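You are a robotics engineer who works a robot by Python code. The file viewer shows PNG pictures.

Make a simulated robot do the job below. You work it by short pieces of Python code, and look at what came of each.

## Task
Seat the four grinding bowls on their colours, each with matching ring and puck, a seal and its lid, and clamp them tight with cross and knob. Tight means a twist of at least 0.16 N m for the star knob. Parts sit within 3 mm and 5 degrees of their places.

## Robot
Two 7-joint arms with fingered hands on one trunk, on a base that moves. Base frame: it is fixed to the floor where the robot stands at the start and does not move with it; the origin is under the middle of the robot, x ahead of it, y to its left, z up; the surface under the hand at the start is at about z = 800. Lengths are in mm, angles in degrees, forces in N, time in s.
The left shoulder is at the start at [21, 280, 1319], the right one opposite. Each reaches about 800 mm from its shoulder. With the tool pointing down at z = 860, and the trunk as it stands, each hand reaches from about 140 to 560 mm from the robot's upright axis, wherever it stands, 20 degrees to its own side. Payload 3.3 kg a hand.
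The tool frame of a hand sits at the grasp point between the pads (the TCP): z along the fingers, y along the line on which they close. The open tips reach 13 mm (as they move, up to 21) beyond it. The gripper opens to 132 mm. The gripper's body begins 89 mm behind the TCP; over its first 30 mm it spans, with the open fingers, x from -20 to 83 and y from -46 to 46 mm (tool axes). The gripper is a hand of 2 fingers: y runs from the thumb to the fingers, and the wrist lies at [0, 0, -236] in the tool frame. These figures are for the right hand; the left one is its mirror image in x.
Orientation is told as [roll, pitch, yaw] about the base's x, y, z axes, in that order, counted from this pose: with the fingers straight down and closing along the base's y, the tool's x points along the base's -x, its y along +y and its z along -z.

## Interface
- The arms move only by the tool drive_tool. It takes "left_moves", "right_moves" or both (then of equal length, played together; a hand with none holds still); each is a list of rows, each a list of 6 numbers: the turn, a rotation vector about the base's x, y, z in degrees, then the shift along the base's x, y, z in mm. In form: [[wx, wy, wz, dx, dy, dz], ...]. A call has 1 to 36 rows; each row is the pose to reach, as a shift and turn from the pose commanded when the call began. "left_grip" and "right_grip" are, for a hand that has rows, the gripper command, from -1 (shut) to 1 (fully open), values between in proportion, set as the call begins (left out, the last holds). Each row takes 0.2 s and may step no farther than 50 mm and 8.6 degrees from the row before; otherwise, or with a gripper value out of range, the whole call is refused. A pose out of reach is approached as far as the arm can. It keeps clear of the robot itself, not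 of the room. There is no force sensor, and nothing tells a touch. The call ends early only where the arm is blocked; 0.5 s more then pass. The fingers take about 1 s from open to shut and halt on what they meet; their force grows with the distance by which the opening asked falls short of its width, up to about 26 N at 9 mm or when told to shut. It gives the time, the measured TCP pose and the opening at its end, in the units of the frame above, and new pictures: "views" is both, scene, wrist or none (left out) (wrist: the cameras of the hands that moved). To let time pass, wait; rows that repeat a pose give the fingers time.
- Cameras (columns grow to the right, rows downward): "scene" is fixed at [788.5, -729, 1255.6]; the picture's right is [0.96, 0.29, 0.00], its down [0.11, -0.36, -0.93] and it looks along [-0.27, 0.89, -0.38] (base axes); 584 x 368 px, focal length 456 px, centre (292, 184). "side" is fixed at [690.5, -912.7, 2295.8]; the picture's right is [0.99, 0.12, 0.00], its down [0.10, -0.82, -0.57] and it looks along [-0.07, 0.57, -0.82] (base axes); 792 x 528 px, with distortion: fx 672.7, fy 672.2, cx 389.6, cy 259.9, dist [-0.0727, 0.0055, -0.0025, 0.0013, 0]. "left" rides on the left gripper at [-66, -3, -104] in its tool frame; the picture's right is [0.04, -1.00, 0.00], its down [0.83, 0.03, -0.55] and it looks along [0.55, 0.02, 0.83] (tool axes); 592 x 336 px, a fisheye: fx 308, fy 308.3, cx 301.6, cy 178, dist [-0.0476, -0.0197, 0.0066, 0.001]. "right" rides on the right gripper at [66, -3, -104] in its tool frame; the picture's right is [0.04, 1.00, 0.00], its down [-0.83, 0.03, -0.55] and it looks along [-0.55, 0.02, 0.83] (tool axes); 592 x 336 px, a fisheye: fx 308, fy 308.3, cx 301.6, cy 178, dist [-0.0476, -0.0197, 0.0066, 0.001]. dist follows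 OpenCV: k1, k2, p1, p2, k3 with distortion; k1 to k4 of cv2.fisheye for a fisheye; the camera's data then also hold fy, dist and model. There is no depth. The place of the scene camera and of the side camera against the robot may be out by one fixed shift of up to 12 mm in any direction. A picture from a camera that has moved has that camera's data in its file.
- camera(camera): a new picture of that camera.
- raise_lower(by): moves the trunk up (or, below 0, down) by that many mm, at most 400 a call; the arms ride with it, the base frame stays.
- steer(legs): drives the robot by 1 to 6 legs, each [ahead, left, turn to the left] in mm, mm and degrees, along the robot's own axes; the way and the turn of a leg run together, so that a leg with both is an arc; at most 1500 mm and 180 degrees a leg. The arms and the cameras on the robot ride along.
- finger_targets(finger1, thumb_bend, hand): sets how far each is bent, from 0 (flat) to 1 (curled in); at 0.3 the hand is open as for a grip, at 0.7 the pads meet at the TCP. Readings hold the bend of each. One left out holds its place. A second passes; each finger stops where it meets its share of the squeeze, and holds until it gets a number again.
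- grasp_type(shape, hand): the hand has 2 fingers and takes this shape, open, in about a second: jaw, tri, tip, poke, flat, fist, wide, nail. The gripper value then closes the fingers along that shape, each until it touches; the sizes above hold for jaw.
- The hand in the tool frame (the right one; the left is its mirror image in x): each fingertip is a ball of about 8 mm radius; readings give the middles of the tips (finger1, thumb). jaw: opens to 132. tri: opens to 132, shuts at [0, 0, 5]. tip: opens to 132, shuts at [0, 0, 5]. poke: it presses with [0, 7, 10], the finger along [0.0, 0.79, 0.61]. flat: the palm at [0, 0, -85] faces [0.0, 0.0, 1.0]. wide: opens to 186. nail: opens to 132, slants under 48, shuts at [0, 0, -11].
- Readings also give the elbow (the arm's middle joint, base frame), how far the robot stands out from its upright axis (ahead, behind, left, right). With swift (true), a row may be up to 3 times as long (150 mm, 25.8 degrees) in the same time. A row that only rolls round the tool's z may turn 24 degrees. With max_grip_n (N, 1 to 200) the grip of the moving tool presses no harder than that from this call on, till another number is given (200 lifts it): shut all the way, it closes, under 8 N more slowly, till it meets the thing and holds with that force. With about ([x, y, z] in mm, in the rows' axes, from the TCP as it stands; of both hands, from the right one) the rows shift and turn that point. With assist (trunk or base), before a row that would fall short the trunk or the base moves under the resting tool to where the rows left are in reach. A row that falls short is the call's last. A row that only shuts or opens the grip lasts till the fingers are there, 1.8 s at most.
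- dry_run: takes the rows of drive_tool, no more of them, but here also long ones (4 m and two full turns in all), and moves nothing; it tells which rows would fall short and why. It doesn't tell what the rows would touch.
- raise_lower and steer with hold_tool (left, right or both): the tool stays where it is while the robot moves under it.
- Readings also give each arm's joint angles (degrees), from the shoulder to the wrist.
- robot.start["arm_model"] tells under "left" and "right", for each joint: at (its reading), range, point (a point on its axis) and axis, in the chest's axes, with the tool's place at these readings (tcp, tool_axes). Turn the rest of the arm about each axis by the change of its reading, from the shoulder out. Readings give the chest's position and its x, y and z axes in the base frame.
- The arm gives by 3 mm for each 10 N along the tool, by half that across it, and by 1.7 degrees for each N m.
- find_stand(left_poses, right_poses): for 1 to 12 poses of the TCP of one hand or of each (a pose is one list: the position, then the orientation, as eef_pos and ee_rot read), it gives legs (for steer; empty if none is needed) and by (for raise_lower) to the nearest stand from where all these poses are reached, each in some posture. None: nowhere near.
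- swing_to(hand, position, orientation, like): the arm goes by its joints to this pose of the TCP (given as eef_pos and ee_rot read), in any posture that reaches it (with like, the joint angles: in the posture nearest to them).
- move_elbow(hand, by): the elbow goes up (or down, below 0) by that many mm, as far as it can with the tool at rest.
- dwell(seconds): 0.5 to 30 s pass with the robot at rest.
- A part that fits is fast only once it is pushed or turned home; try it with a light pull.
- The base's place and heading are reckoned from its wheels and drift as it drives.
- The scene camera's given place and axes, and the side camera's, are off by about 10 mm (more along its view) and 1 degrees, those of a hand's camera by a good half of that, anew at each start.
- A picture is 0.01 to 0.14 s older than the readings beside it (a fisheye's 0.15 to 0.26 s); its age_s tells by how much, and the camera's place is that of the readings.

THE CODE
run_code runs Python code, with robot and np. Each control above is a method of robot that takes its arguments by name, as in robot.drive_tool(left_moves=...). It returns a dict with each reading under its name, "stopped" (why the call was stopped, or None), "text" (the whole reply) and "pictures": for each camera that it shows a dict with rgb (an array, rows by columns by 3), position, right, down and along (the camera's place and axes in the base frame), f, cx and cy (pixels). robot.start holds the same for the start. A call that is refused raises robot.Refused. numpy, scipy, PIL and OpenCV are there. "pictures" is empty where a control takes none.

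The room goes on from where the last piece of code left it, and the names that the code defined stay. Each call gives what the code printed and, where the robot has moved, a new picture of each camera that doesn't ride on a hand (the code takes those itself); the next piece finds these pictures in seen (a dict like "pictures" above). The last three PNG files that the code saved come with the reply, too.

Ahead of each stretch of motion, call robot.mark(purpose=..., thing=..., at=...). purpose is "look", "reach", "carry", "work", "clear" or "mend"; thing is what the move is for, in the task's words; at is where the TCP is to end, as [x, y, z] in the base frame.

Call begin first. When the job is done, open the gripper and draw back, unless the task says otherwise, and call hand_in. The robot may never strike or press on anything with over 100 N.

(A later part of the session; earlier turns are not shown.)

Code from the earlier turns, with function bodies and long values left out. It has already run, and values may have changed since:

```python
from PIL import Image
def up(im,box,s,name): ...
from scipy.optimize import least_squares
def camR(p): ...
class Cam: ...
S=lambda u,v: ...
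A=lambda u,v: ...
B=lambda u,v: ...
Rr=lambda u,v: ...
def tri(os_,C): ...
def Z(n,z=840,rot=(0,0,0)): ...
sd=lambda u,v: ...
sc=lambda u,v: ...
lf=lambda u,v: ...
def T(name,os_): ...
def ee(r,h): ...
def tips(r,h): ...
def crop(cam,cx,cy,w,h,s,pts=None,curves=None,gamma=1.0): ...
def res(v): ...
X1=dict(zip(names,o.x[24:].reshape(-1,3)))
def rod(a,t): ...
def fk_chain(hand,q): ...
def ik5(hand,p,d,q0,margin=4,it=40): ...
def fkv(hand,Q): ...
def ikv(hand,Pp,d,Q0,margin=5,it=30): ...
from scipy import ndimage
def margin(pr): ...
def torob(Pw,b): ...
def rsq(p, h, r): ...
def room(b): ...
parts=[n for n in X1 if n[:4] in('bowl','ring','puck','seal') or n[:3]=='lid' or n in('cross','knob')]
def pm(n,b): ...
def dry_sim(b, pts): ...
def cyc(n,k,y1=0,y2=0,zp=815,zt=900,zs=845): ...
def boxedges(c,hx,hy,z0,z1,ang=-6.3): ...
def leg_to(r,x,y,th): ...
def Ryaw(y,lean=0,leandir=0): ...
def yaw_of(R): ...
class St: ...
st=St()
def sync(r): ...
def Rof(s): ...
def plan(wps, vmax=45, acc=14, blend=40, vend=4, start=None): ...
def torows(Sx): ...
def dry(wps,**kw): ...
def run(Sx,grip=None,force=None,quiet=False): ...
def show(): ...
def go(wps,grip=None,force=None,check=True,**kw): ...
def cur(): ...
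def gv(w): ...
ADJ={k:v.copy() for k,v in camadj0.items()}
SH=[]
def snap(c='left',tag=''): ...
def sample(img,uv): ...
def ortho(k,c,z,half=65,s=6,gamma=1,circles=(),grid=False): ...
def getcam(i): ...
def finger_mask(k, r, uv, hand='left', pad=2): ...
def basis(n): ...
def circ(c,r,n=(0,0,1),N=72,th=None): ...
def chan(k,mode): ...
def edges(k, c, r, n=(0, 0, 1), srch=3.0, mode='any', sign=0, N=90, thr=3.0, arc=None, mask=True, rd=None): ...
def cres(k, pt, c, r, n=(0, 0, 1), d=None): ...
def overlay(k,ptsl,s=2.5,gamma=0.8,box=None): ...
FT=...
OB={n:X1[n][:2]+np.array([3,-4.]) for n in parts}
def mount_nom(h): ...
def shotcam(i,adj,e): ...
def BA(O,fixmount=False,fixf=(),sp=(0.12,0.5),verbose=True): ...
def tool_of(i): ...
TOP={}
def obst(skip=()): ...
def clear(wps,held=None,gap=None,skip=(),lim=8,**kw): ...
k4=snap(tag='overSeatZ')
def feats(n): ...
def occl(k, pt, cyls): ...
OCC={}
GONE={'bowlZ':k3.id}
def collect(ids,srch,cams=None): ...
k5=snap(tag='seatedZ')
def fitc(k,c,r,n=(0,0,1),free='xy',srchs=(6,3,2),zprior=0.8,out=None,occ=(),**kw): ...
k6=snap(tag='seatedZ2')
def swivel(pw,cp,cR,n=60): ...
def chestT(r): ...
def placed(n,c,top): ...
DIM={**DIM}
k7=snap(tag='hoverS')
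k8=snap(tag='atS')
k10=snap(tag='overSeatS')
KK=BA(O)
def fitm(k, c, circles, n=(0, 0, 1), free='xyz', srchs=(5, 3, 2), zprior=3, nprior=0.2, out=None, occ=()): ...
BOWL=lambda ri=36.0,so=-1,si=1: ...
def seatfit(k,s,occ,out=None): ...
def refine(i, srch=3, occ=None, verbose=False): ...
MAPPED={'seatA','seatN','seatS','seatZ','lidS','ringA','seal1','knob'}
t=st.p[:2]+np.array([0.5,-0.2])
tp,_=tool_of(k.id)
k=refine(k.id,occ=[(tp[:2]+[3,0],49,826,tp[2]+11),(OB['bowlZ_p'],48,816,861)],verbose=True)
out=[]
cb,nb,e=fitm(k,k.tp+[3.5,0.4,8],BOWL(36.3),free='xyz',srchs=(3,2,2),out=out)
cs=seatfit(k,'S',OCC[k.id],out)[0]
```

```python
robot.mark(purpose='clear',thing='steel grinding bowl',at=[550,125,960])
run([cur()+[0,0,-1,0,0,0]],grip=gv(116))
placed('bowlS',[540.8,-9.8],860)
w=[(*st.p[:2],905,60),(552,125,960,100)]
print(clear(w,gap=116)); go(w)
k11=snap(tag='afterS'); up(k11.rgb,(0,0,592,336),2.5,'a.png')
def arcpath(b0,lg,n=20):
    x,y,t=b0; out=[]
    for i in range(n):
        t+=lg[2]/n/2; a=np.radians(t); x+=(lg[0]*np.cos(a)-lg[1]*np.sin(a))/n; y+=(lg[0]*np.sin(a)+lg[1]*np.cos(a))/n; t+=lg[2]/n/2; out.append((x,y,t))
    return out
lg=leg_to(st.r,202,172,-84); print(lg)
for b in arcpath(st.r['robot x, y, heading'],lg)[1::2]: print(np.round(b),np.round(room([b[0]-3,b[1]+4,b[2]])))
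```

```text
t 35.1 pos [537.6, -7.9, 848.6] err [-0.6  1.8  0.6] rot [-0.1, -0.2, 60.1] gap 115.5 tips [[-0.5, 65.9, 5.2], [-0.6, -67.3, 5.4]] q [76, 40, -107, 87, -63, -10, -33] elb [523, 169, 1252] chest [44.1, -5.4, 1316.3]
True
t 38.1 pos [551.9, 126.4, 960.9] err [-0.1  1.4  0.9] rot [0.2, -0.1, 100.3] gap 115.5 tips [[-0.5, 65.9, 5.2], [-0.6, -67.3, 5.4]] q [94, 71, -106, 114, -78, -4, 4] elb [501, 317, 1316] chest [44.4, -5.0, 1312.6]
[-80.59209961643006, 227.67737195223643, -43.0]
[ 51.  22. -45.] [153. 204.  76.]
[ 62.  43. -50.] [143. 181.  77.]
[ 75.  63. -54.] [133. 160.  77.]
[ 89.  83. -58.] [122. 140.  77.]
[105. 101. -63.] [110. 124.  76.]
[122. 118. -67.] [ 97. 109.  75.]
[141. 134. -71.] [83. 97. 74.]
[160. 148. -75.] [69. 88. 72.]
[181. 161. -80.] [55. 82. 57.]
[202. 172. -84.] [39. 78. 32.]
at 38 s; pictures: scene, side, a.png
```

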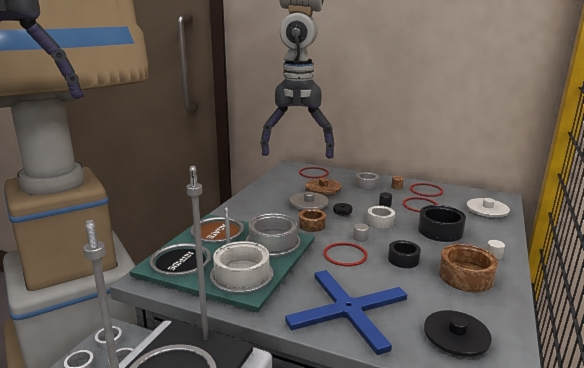

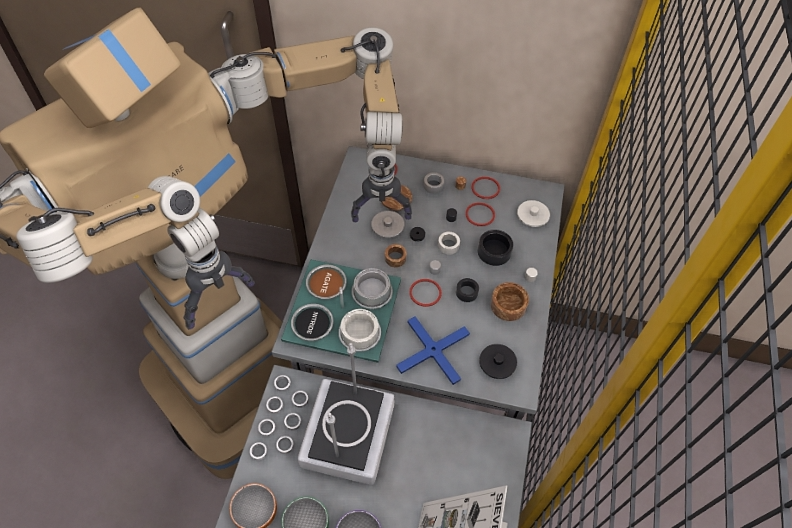

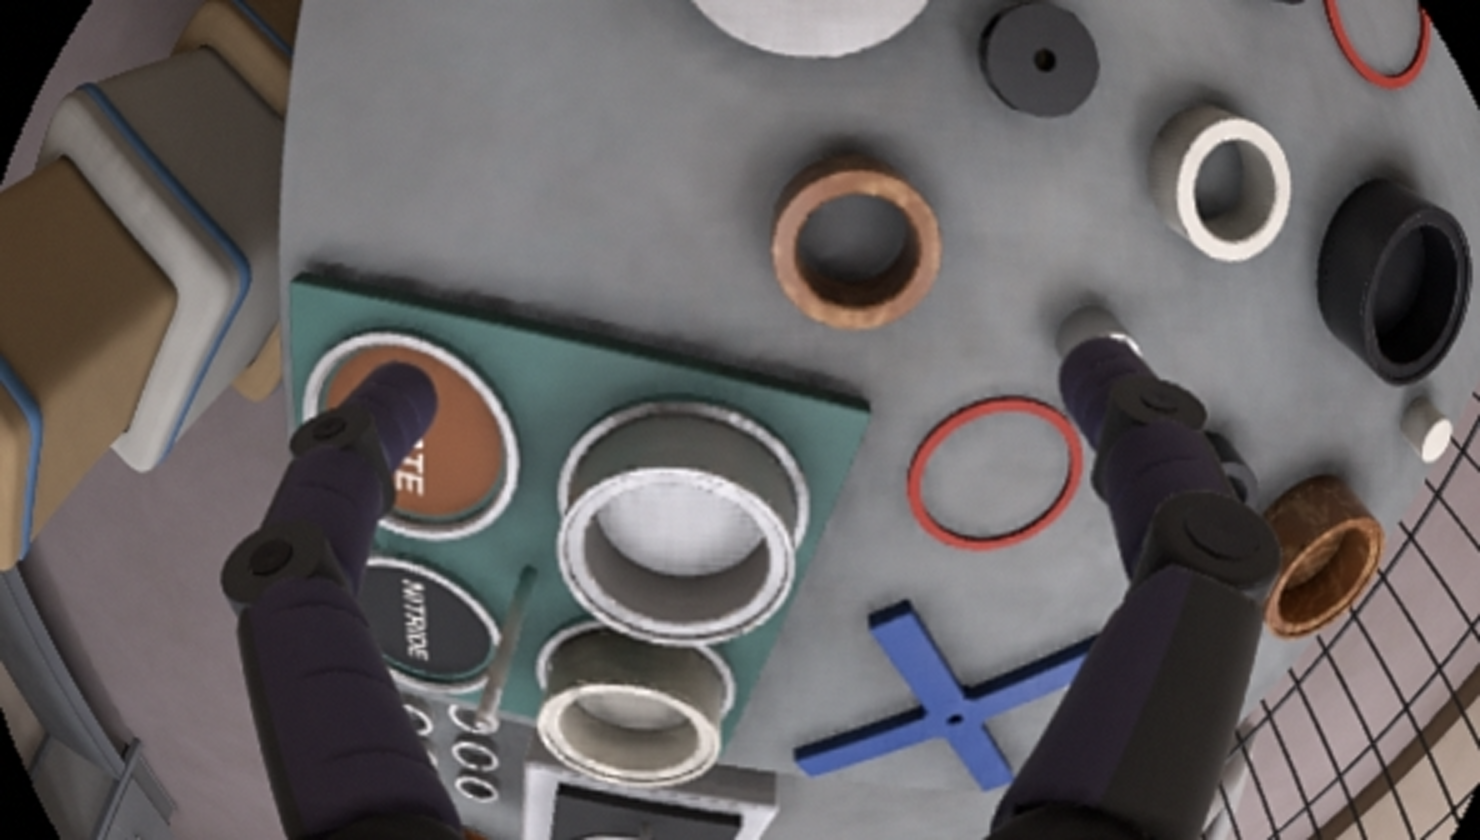

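```python
ids=[0,4,5,8,k4.id,k5.id,k6.id,k7.id,k8.id,k10.id,k11.id]
OCC[k11.id]=[(OB['bowlZ_p'],48,816,861),(OB['bowlS_p'],48,816,861)]
for n in parts:
    if n in OB and n not in('knob','lidS','ringA','ringZ','seal1','seal4'): OB[n]=X1[n][:2]+np.array([4.5,-3.5])+np.radians(-0.7)*np.array([-(X1[n][1]-200),X1[n][0]-500])
_f1=feats
def feats(n):
    if n.endswith('_p'): return []
    return _f1(n)
O=collect(ids,3,KK); KK=BA(O)
print(room([200,187,-83]))
lg=leg_to(st.r,203,183,-83); print(lg)
robot.mark(purpose='reach',thing='nitride grinding bowl',at=[852,168,833])
last=robot.steer(legs=[lg]); print(last['text']); sync(last); STAND='B'
kB=snap(tag='B0'); kr=snap('right','B0'); snap('scene','B0'); snap('side','B0')
up(kB.rgb,(0,0,592,336),2.5,'a.png'); up(kr.rgb,(0,0,592,336),2.5,'b.png')
```

```text
mount [-0.03 -0.31 -0.32  3.03  6.18 -7.39] +- [0.05 0.05 0.06 0.32 0.45 0.7 ]
shot 0 A0 [ 0.08 -0.1  -0.13  0.03  0.01  0.23] rms [0.06 0.16 0.24 0.25 0.16 0.25 0.19 0.26 0.15 0.5  0.24 0.06]
shot 4 toZ1 [-0.16  0.02  0.05  0.23 -0.38  0.46] rms [0.15 0.14 0.35 0.23 0.06 0.12]
shot 5 hoverZ [-0.07  0.03  0.06 -0.5  -0.52 -0.64] rms [0.06 0.18 0.27 0.09 0.17 0.25 0.15]
shot 8 atZ [ 0.09 -0.05  0.04 -0.02 -0.12  0.03] rms [0.2  0.39 0.08 0.14 0.19]
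shot 10 overSeatZ [ 0.04 -0.06 -0.15  0.64  0.34 -0.62] rms [0.27 0.31 0.21 0.13 0.17]
shot 13 seatedZ [ 0.13  0.12  0.   -1.31  0.19  1.02] rms [0.08 0.25 0.26]
shot 15 seatedZ2 [ 0.02  0.11  0.08  0.61 -0.01  0.97] rms [0.18 0.24 0.29]
shot 16 hoverS [ 0.02  0.02  0.01  0.09  0.45 -0.24] rms [0.07 0.25 0.27 0.07]
shot 19 atS [-0.06 -0.02 -0.01  0.19 -0.17  0.4 ] rms [0.05 0.08]
shot 21 overSeatS [-0.1   0.04  0.04 -0.4  -0.26 -0.94] rms [0.14 0.19 0.22 0.16 0.31 0.15]
shot 24 afterS [ 0.04 -0.09  0.03  0.44  0.48 -0.7 ] rms [0.06 0.16 0.2  0.63 0.23 0.21 0.17 0.13 0.17 0.15 0.13]
knob [642.24 192.66] [0.4  0.42]; lidS [556.79 219.89] [0.36 0.41]; ringA [589.38 112.27] [0.34 0.37]; ringZ [729.96 170.11] [0.48 0.46]; seal1 [678.12  12.74] [0.47 0.47]; seal4 [519.98 429.21] [0.63 1.06]; seatA [418.08   5.37] [0.29 0.33]; seatN [ 402.54 -117.38] [0.34 0.37]; seatS [540.9  -10.25] [0.31 0.34]; seatZ [ 525.24 -133.15] [0.36 0.38]; 
disc [ 43.47 816.72] [0.06 0.78]; knob [ 20.86 818.54] [0.1  0.82]; lidS [ 45.72 813.56] [0.1 0.8]; ringI [ 21.   828.02] [0.05 0.78]; ringO [ 28.71 828.63] [0.08 0.79]; seal [ 38.7  805.63] [0.09 0.88]; seatO [ 52.79 823.39] [0.06 0.77]; 
(np.float64(38.169508711736825), np.float64(64.2947782136595), np.float64(22.889064154659707))
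[-87.96984035368875, 234.3081370480347, -42.0]
time: 40.9
left_eef_pos: [665.5, -77.8, 960.4]
left_ee_rot: [0.2, -0.2, 57.6]
left_finger_gap: 115.5
left_shape: jaw
left_bend: [0.35, 0.35]
left_fingertips: [[-0.5, 65.9, 5.2], [-0.6, -67.3, 5.4]]
left_joint angles: [93.8, 71.3, -105.8, 114.1, -78.2, -4.1, 3.6]
left_elbow: [762.1, 95.8, 1314.8]
right_eef_pos: [193.9, -171.5, 1130.5]
right_ee_rot: [-0.1, 0.1, -83.8]
right_finger_gap: 132.0
right_shape: jaw
right_bend: [0.3, 0.3]
right_fingertips: [[-0.4, 74.6, 5.7], [0.6, -74.1, 4.5]]
right_joint angles: [119.0, -1.2, -98.3, 92.4, -79.8, 28.2, 94.0]
right_elbow: [-14.4, -125.3, 1447.8]
trunk travel left (down, up): [-594.0, 166.0]
robot x, y, heading: [200.6, 174.1, -83.9]
stands out: [384.0, 304.0, 618.0, 330.0]
chest position: [204.0, 170.0, 1313.5]
chest axes: [[0.1074, -0.9942, -0.0086], [0.9942, 0.1074, -0.0025], [0.0034, -0.0083, 1.0]]
at 41 s; pictures: scene, side, a.png, b.png
```

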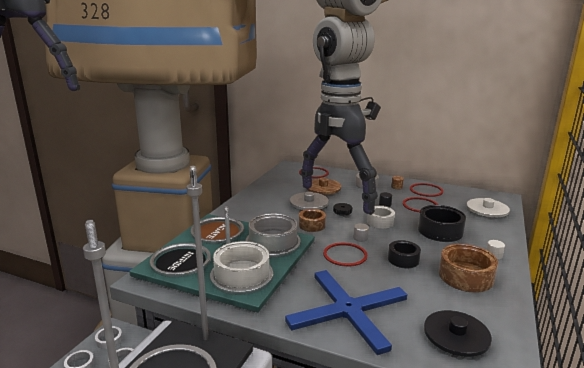

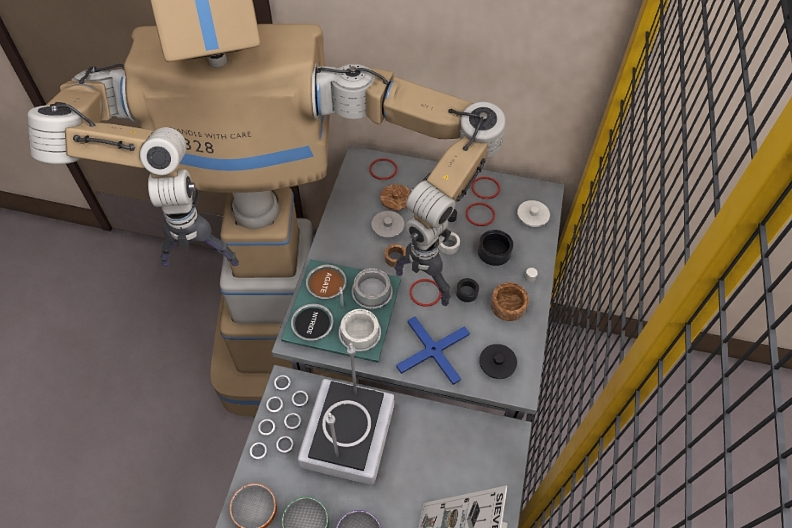

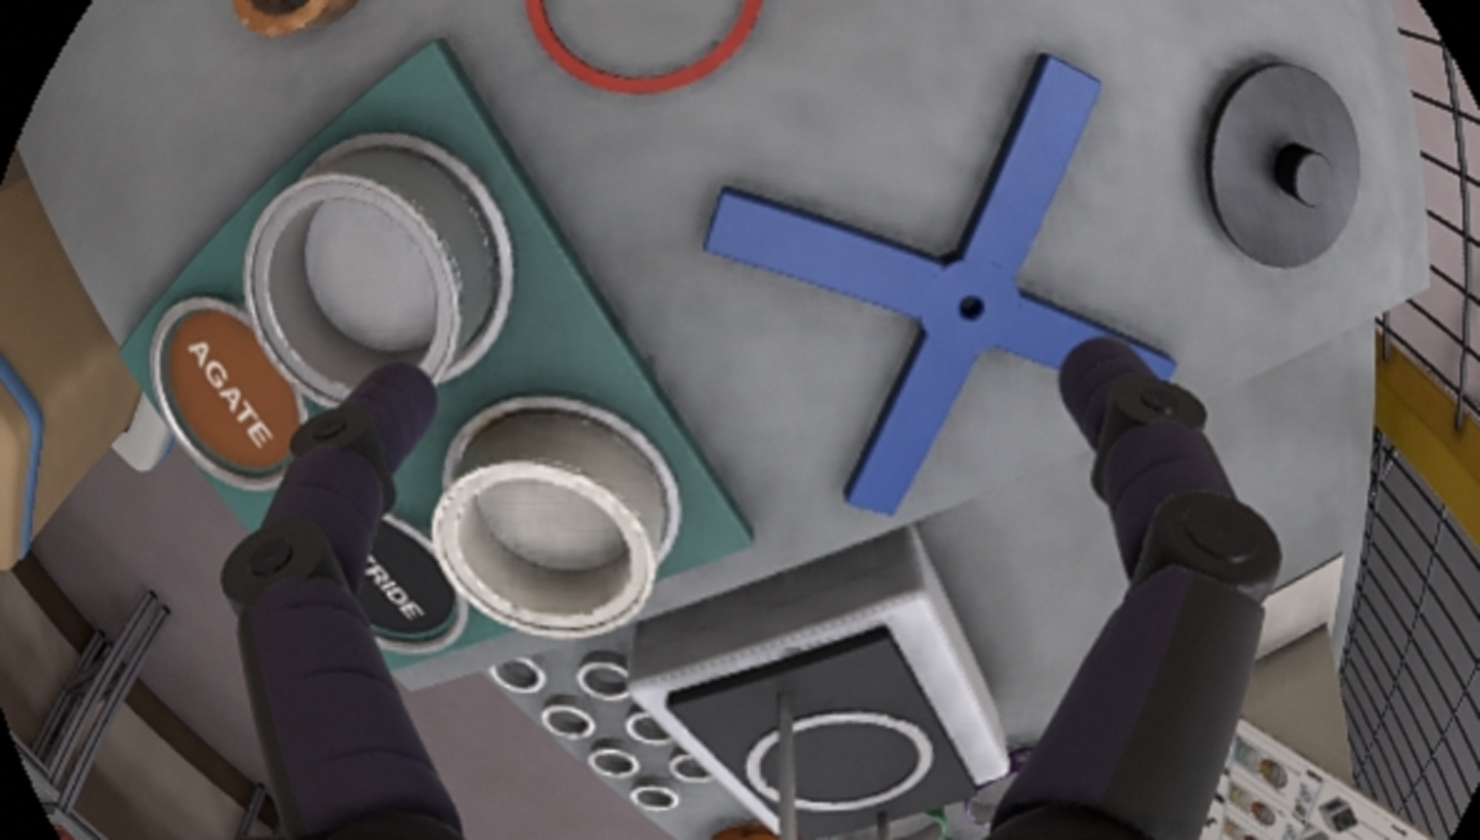

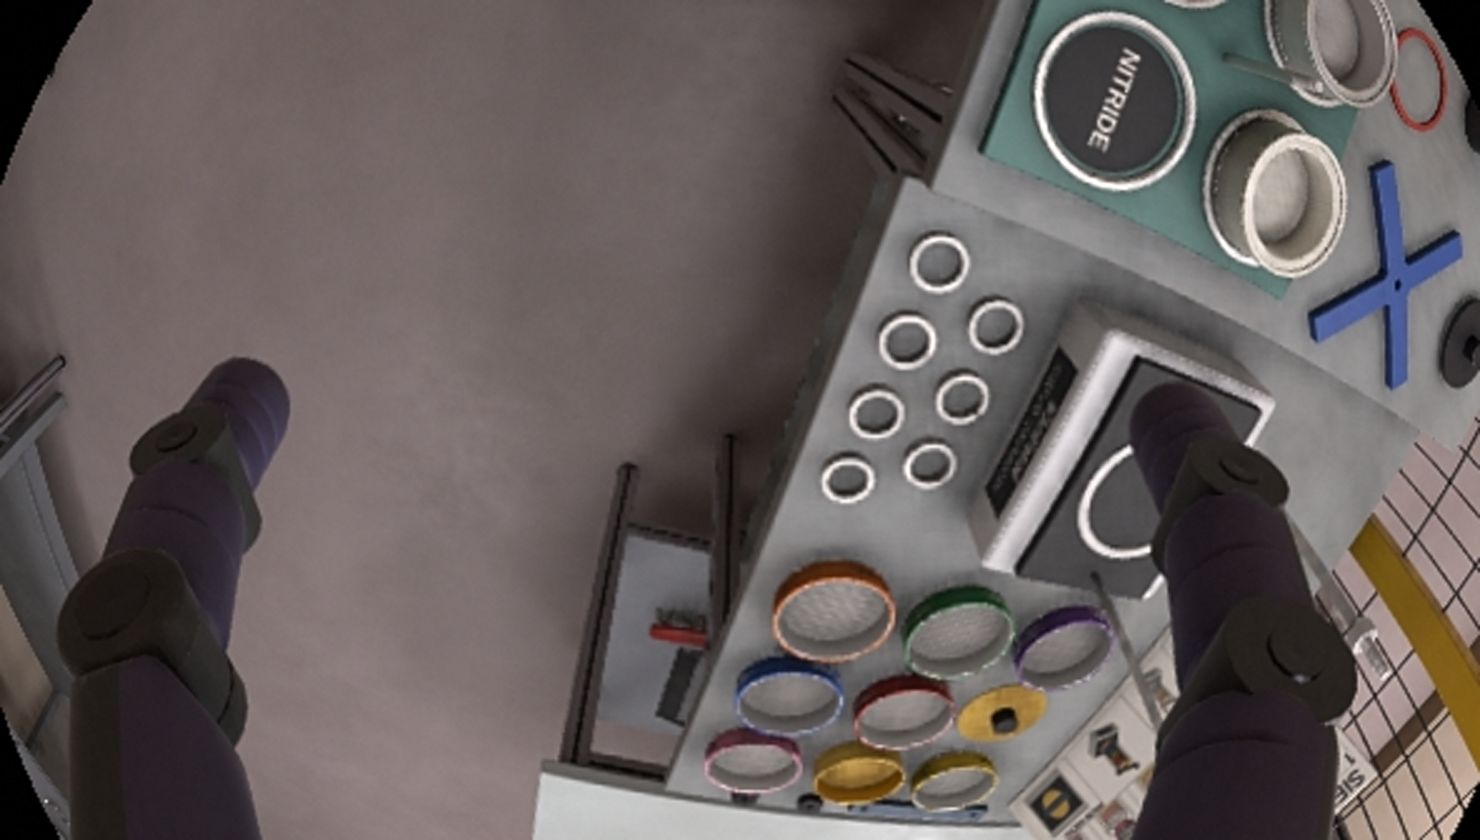

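```python
def apply_tf(v,about=np.array([550.,0])):
    a=np.radians(v[2]); R2=np.array([[np.cos(a),-np.sin(a)],[np.sin(a),np.cos(a)]])
    for n in OB: OB[n]=about+R2@(OB[n]-about)+v[:2]
def register(k,srchs=(10,6,3,2),cands=None):
    for s in srchs:
        O=[o_ for o_ in collect([k.id],s,{k.id:k}) if o_[1] in MAPPED]
        def f(v):
            a=np.radians(v[2]); R2=np.array([[np.cos(a),-np.sin(a)],[np.sin(a),np.cos(a)]]); ab=np.array([550.,0])
            return np.concatenate([cres(k,pt,np.r_[ab+R2@(OB[n]-ab)+v[:2],FT[ff][1]],FT[ff][0]) for _,n,ff,pt in O]+[[v[2]*0.5]])
        o=least_squares(f,np.zeros(3),loss='cauchy',f_scale=0.5); apply_tf(o.x); print(o.x.round(2),np.median(np.abs(o.fun)).round(2))
    return O
def drawmap(k,s=2.5):
    L=[]
    for n in OB:
        key=[d for d in DIM if n.startswith(d)][0]
        r,z={'bowl':(45.8,TOP.get(n,843.5)),'ring':(28.7,TOP.get(n,828.5)),'puck':(13.5,TOP.get(n,828)),'seal':(38.7,TOP.get(n,805.5)),'lid':(45.7,813),'knob':(20.8,818.5),'cross':(5,815),'post':(4,908),'seat':(52.8,823.4)}[key]
        c=np.r_[OB[n],z]
        if (c-k.t)@k.R[:,2]>20: L.append((k.proj(circ(c,r,N=int(20+r))),(0,255,0)))
    return overlay(k,L,s)
Image.fromarray(drawmap(kB)).save('a.png')
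```

```text
at 41 s; pictures: a.png
```

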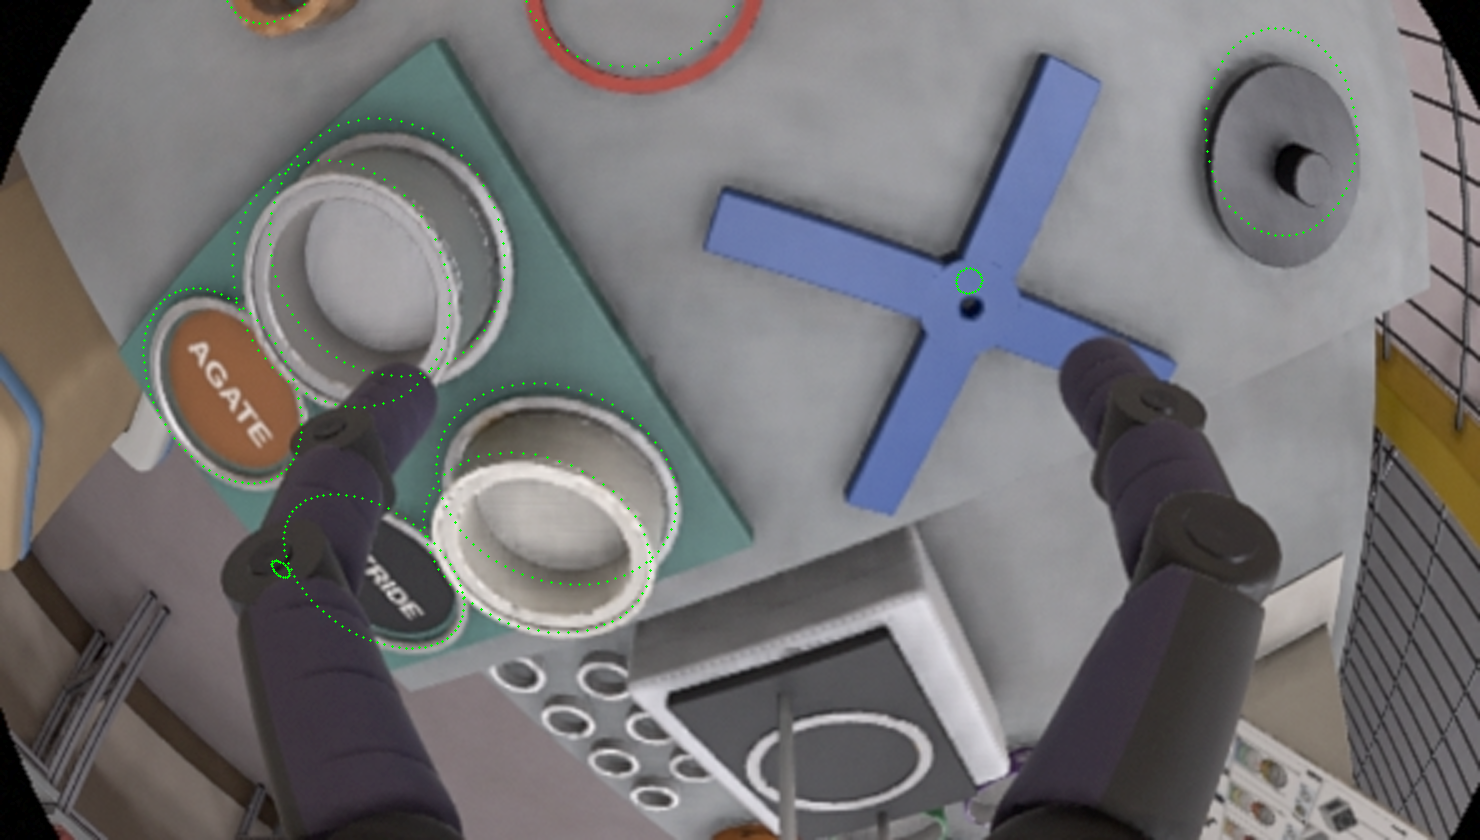

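```python
print(kB.onz([(970/2.5,308/2.5)],815),OB['cross'],kB.onz([(1283/2.5,165/2.5)],812),OB['lidN'])
apply_tf(np.array([-2.,-6,-0.6]))
OCC[kB.id]=[(OB['bowlZ_p'],48,826,861),(OB['bowlS_p'],48,826,861)]
_f2=feats
def feats(n):
    if n[:4]=='seat' and 'bowl'+n[-1]+'_p' in OB: return [('seatO',dict(sign=-1,thr=6))]
    return _f2(n)
O=register(kB,srchs=(5,4,3,2))
def sim_update(ref,exclude=()):
    a=np.array([X1[n][:2] for n in ref]); b=np.array([OB[n] for n in ref]); za=a[:,0]+1j*a[:,1]; zb=b[:,0]+1j*b[:,1]
    m=np.linalg.lstsq(np.c_[za,np.ones(len(za))],zb,rcond=None)[0]; print('scale',abs(m[0]).round(4),'rot',np.degrees(np.angle(m[0])).round(2),'res',np.abs(m[0]*za+m[1]-zb).round(1))
    for n in parts:
        if n in OB and n not in ref and n not in exclude: z=m[0]*(X1[n][0]+1j*X1[n][1])+m[1]; OB[n]=np.array([z.real,z.imag])
    return m
X1['post']=(X1['pbase']+X1['ptop'])/2; OB['post']=np.mean([OB['seat'+s_] for s_ in 'ANSZ'],0)
OB['cross']=kB.onz([(970/2.5,308/2.5)],815)[0,:2]
Wm=sim_update(['knob','ringA','ringZ','seal1','seal4','post','cross'],exclude=['lidS'])
print({n:v.round(1).tolist() for n,v in OB.items()})
Image.fromarray(drawmap(kB)).save('a.png')
```

```text
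[[ 707.14988161 -160.13314137  815.        ]] [ 711.94345809 -150.34158684] [[ 862.20257994 -175.71414312  812.        ]] [ 870.37079503 -163.99791222]
[ 0.99 -0.61  0.  ] 0.36
[-0.03 -0.01  0.01] 0.35
[-0.02 -0.04  0.01] 0.33
[-0.01 -0.   -0.  ] 0.32
scale 1.0046 rot -1.59 res [0.7 0.6 0.8 0.4 0.3 1.3 1.8]
{'cross': [707.1, -160.1], 'seal1': [677.2, 4.8], 'seal2': [813.8, 280.5], 'seal3': [827.8, 380.1], 'seal4': [523.3, 422.8], 'knob': [643.2, 185.0], 'puckS': [697.4, 77.9], 'puckZ': [950.9, 79.2], 'puckN': [732.2, 259.1], 'puckA': [753.5, 380.2], 'ringA': [589.5, 105.2], 'ringZ': [730.6, 161.6], 'ringN': [784.5, 15.6], 'ringS': [675.9, 372.8], 'bowlN': [854.7, 153.4], 'bowlA': [893.3, -12.3], 'lidN': [866.9, -177.9], 'lidZ': [963.6, 295.3], 'lidS': [558.0, 213.1], 'lidA': [571.3, 316.9], 'seatA': [417.1, 0.1], 'seatN': [400.3, -122.5], 'seatS': [539.7, -16.8], 'seatZ': [522.8, -139.6], 'post': [470.0, -69.7], 'bowlZ_p': [522.8, -140.0], 'bowlS_p': [539.6, -16.4]}
at 41 s; pictures: a.png
```

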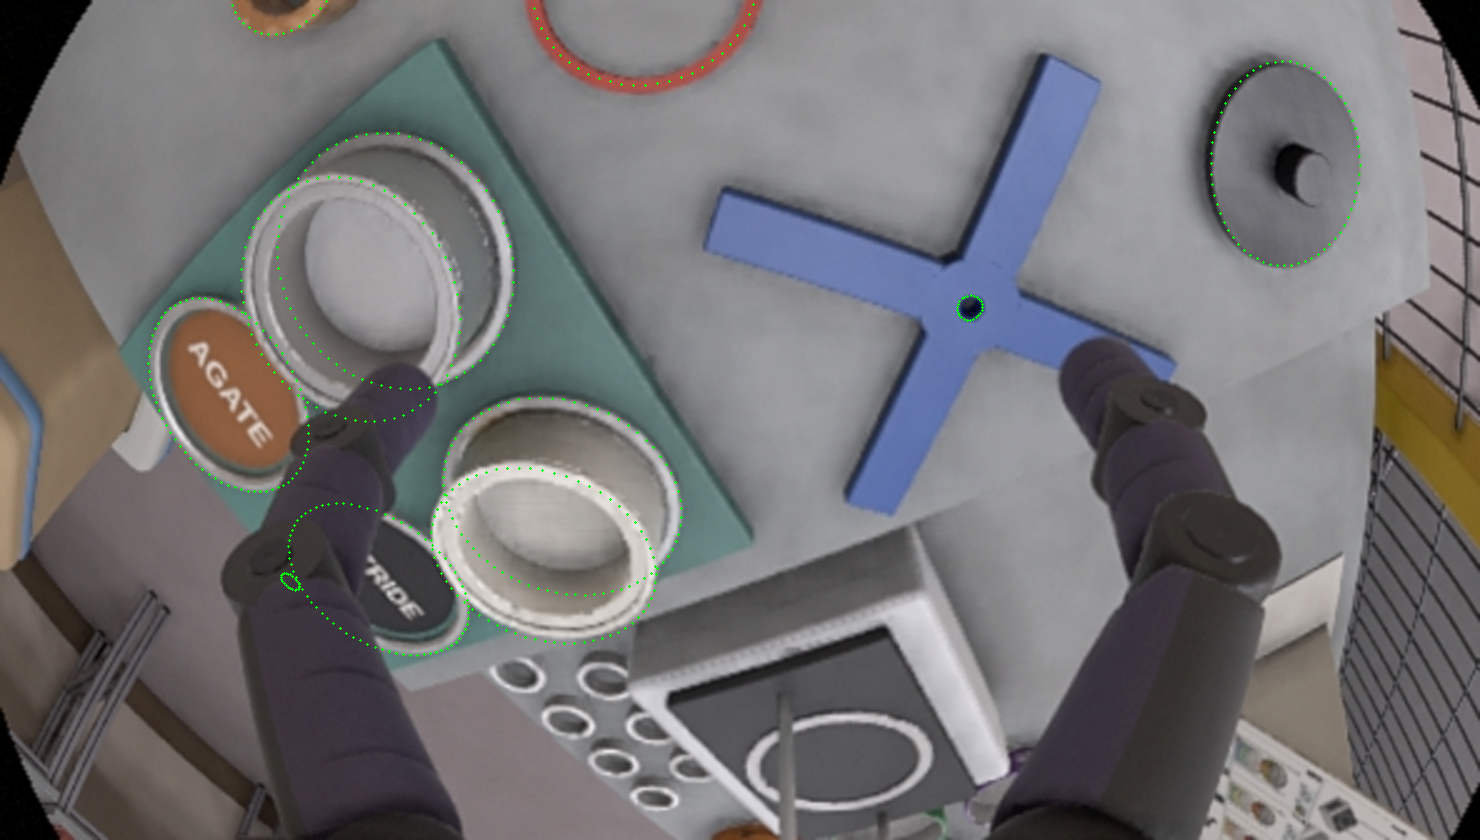

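```python
def dryh(wps,dh=0,**kw):
    return dry([(w[0],w[1],w[2]-dh,*w[3:]) for w in wps],**kw)
bN=OB['bowlN']; bA=OB['bowlA']; sN=OB['seatN']; sA=OB['seatA']
cycN=[(790,70,920,48),(*bN,875,45),(*bN,832,45),(*bN,900,45),(690,-90,930,45),(500,-140,950,45),(*sN,935,45),(*sN,848,45),(*sN,950,45)]
cycA=[(650,-110,950,85),(*bA,880,127),(*bA,832,127),(*bA,890,127),(680,-10,910,127),(*(sA+[10,8]),905,127),(*sA,848,127),(*sA,900,127)]
for dh in (0,20,40): print(dh,dryh(cycN+cycA,dh,blend=10))
```

```text
0 every row is in reach
20 every row is in reach
40 every row is in reach
at 41 s; pictures: scene, side
```

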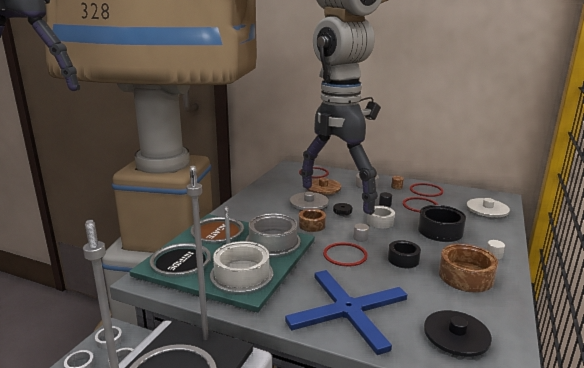

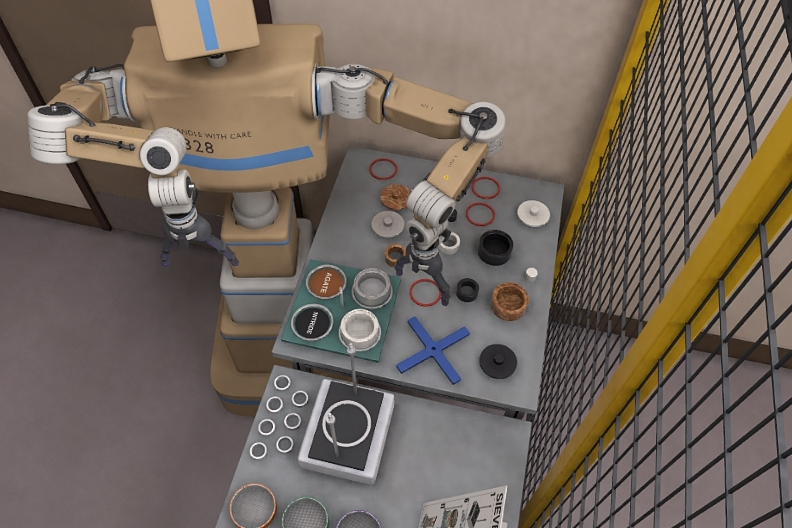

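```python
robot.mark(purpose='reach',thing='nitride grinding bowl',at=[*bN,832])
w=[(*(bN+[-15,-18]),905,46),(*bN,872,45)]
print(clear(w)); go(w)
k=snap(tag='hoverN'); kN=k
Image.fromarray(drawmap(k)).save('a.png')
tp,tR=tool_of(k.id); out=[]
c,n,e=fitm(k,[*bN,843.5],[(45.8,0,dict(sign=1,arc=('far',0.0)))],free='xyz',zprior=1,srchs=(8,4,2),out=out); print(c,e,c-tp)
Image.fromarray(overlay(k,out,s=4,gamma=0.5,box=(170,0,440,230))).save('b.png')
```

```text
True
t 43.4 pos [853.9, 155.8, 870.9] err [-0.8  2.4 -1.1] rot [-0.1, 0.4, 44.8] gap 115.5 tips [[-0.5, 65.9, 5.2], [-0.6, -67.3, 5.4]] q [83, 109, -121, 90, -52, 2, -70] elb [754, 286, 1303] chest [204.1, 172.4, 1306.9]
[853.59152997 153.54698817 838.16880137] 0.42 [ -1.74863045  -1.54352643 -32.72270492]
at 43 s; pictures: scene, side, a.png, b.png
```

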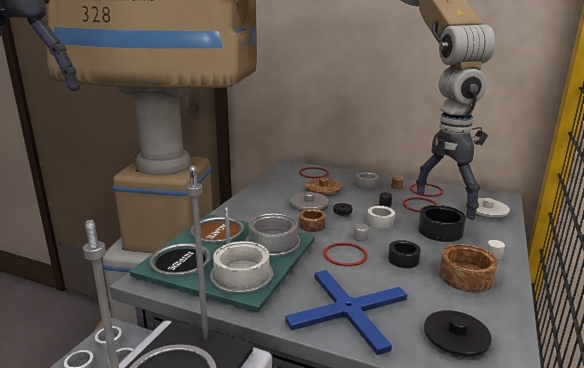

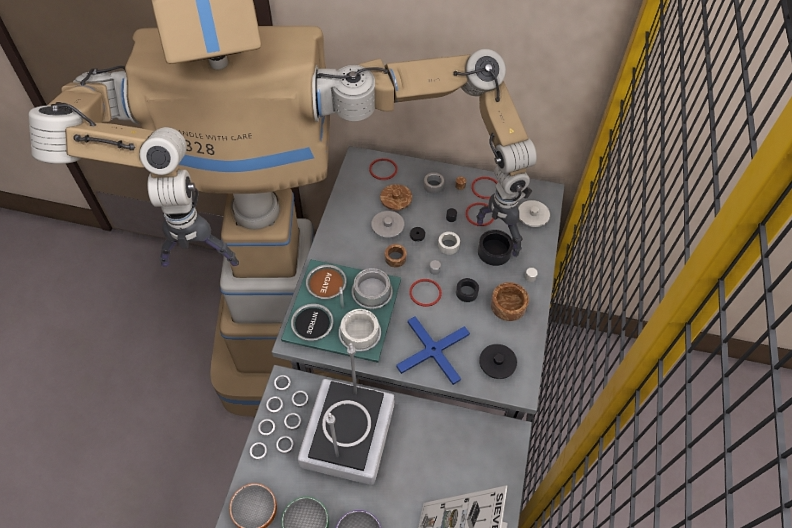

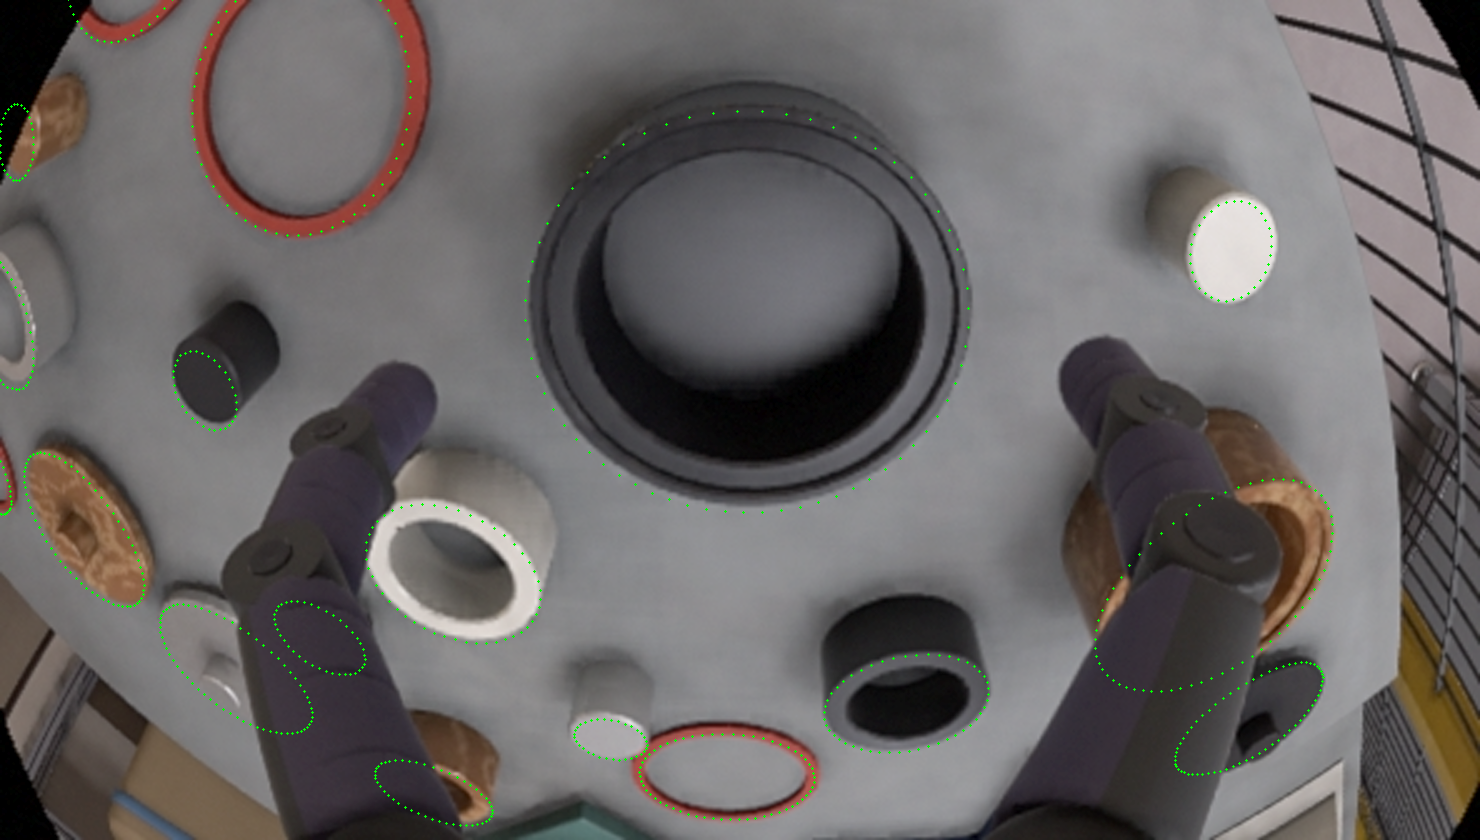

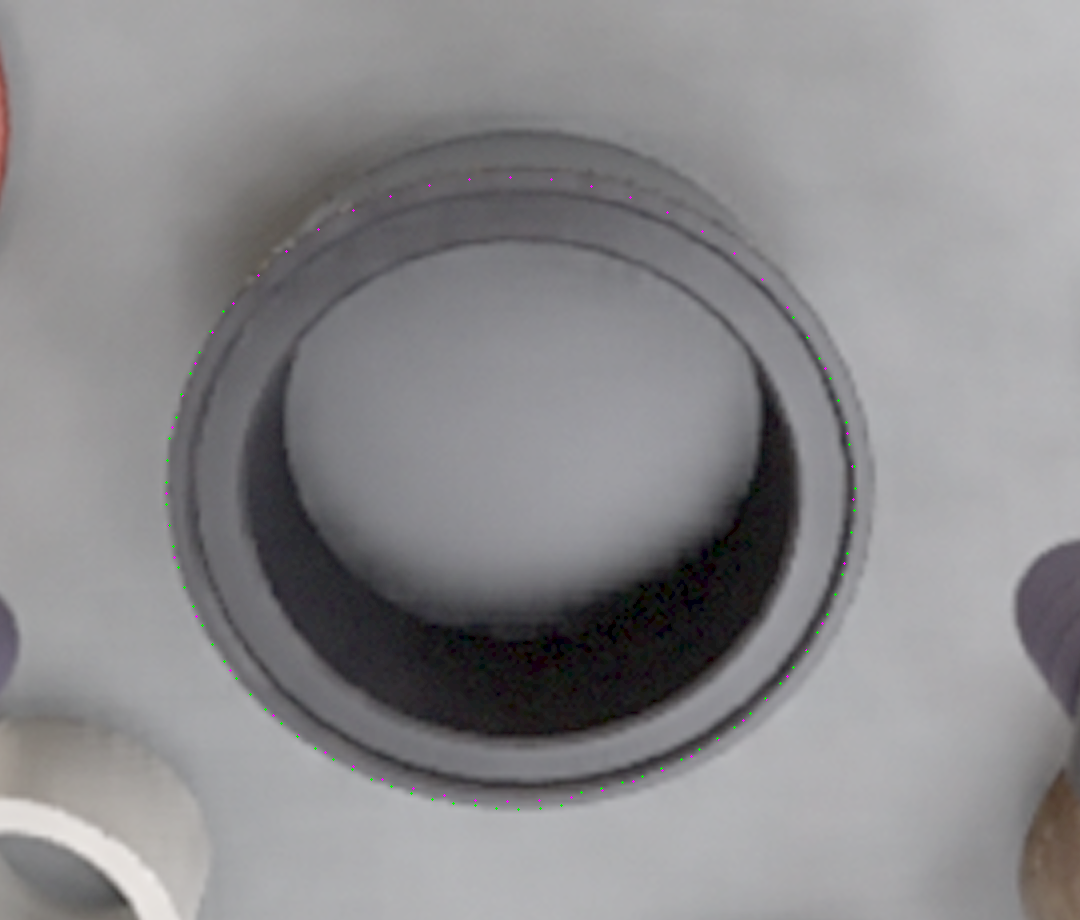

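```python
def edges(k,c,r,n=(0,0,1),srch=3.,mode='any',sign=0,N=90,thr=3.,arc=None,mask=True):
    th=np.linspace(0,2*np.pi,N,endpoint=False); Pw=circ(c,r,n,th=th); uv=k.proj(Pw)
    tg=k.proj(circ(c,r,n,th=th+0.01))-uv; tg/=np.linalg.norm(tg,axis=1)[:,None]
    nr=np.c_[-tg[:,1],tg[:,0]]; nr*=np.sign(np.sum(nr*(k.proj(circ(c,r+0.5,n,th=th))-uv),1))[:,None]
    ss=np.arange(-srch-3,srch+3.01,0.25); img=chan(k,mode)
    prof=np.mean([sample(img,uv[:,None]+ss[None,:,None]*nr[:,None]+o*tg[:,None]) for o in(-1,0,1)],0)
    if mode=='red': g=ndimage.gaussian_filter1d(prof[...,0],4,axis=1); thr=20
    elif mode=='dark': g=ndimage.gaussian_filter1d(prof.mean(2),3,axis=1,order=2)*16
    else:
        gr=ndimage.gaussian_filter1d(prof,2,axis=1,order=1)*4
        g=np.linalg.norm(gr,axis=2)/1.732 if sign==0 else sign*gr.mean(2)
    w=g*np.exp(-0.5*(ss/(1.2*srch))**2); w[:,:12]=-1e9; w[:,-12:]=-1e9
    i=w.argmax(1); ar=np.arange(N)
    for _ in range(4): i=np.clip(i+np.where(g[ar,i+1]>g[ar,i],1,np.where(g[ar,i-1]>g[ar,i],-1,0)),8,len(ss)-9)
    a,b,cc=g[ar,i-1],g[ar,i],g[ar,i+1]
    off=ss[i]+0.25*np.clip(0.5*(a-cc)/np.minimum(a-2*b+cc,-1e-6),-1,1)
    pt=uv+off[:,None]*nr; H,Wd=k.rgb.shape[:2]
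    ok=(b>thr)&(i>11)&(i<len(ss)-12)&(pt[:,0]>3)&(pt[:,0]<Wd-3)&(pt[:,1]>3)&(pt[:,1]<H-3)
    if k.model=='fisheye':
        ok&=np.hypot(pt[:,0]-k.cx,pt[:,1]-k.cy)<285
        if mask: ok&=~finger_mask(k,SH[k.id]['r'],pt,SH[k.id]['c'])
    if arc is not None:
        rad=(Pw-np.array(c))/r; v=k.t-Pw; nn=basis(n)[2]; v-=np.outer(v@nn,nn); cs=np.sum(rad*v,1)/np.linalg.norm(k.t-Pw,axis=1)
        ok&=(cs<arc[1]) if arc[0]=='far' else (cs>arc[1])
    return pt[ok]
k=kN; out=[]
c,n,e=fitm(k,[*bN,843.],[(45.8,0,dict(sign=1,arc=('far',0.0),thr=2))],free='xyz',zprior=1,srchs=(3,2,2),out=out); print(c,e,c-tp)
print('line',fitc(k,c-[0,0,1],42.3,free='xyr',srchs=(2,2),mode='dark',out=out)[:2])
print('inner',fitc(k,c-[0,0,3],36,free='xyr',srchs=(2,2),sign=1,arc=('far',0.05),out=out)[:2])
print('bottom',fitc(k,c-[0,0,42],45.8,free='xyz',zprior=5,srchs=(3,2),sign=1,arc=('near',0.03),out=out)[:2])
for i,cc in ((k7.id,[455.6,335.2,842.8]),(5,[423.9,142.9,843.3])): print('line',fitc(KK[i],np.array(cc)-[0,0,1],42.3,free='xyr',srchs=(2,2),mode='dark')[:2])
Image.fromarray(overlay(k,out,s=4,gamma=0.5,box=(170,0,440,230))).save('b.png')
d=c-tp; tgt=st.p[:2]+d[:2]
go([(*tgt,855,45),(*tgt,833,45)])
k8=snap(tag='atN')
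run([cur()],grip=-1)
k9=snap(tag='gripN'); GONE['bowlN']=k9.id
up(k9.rgb,(0,0,592,336),2.5,'a.png')
```

```text
[856.20032328 153.77216093 842.53309423] 0.17 [  0.86016286  -1.31835366 -28.35841206]
line (array([856.39346095, 153.77147509, 841.53309423]), np.float64(42.382771389097485))
inner (array([856.82083969, 153.93163886, 839.53309423]), np.float64(36.00897715949321))
bottom (array([855.97643692, 153.81209829, 803.41539262]), 45.8)
line (array([456.04087715, 335.40239369, 841.8       ]), np.float64(42.502712529709584))
line (array([424.15118187, 143.24610741, 842.3       ]), np.float64(42.29387780071308))
t 44.5 pos [855.9, 152.1, 831.9] err [ 0.3 -0.  -1.1] rot [0.1, 0.3, 45.0] gap 115.5 tips [[-0.5, 65.9, 5.2], [-0.6, -67.3, 5.4]] q [83, 102, -134, 86, -39, 5, -66] elb [763, 258, 1296] chest [204.1, 172.0, 1306.9]
t 46.4 pos [855.9, 153.5, 831.8] err [ 0.3  1.4 -1.2] rot [0.0, 0.3, 44.8] gap 81.1 tips [[0.8, 47.5, 5.9], [0.0, -54.7, 5.0]] q [83, 102, -134, 85, -39, 5, -66] elb [765, 256, 1292] chest [204.5, 172.0, 1306.9]
at 46 s; pictures: scene, side, b.png, a.png
```

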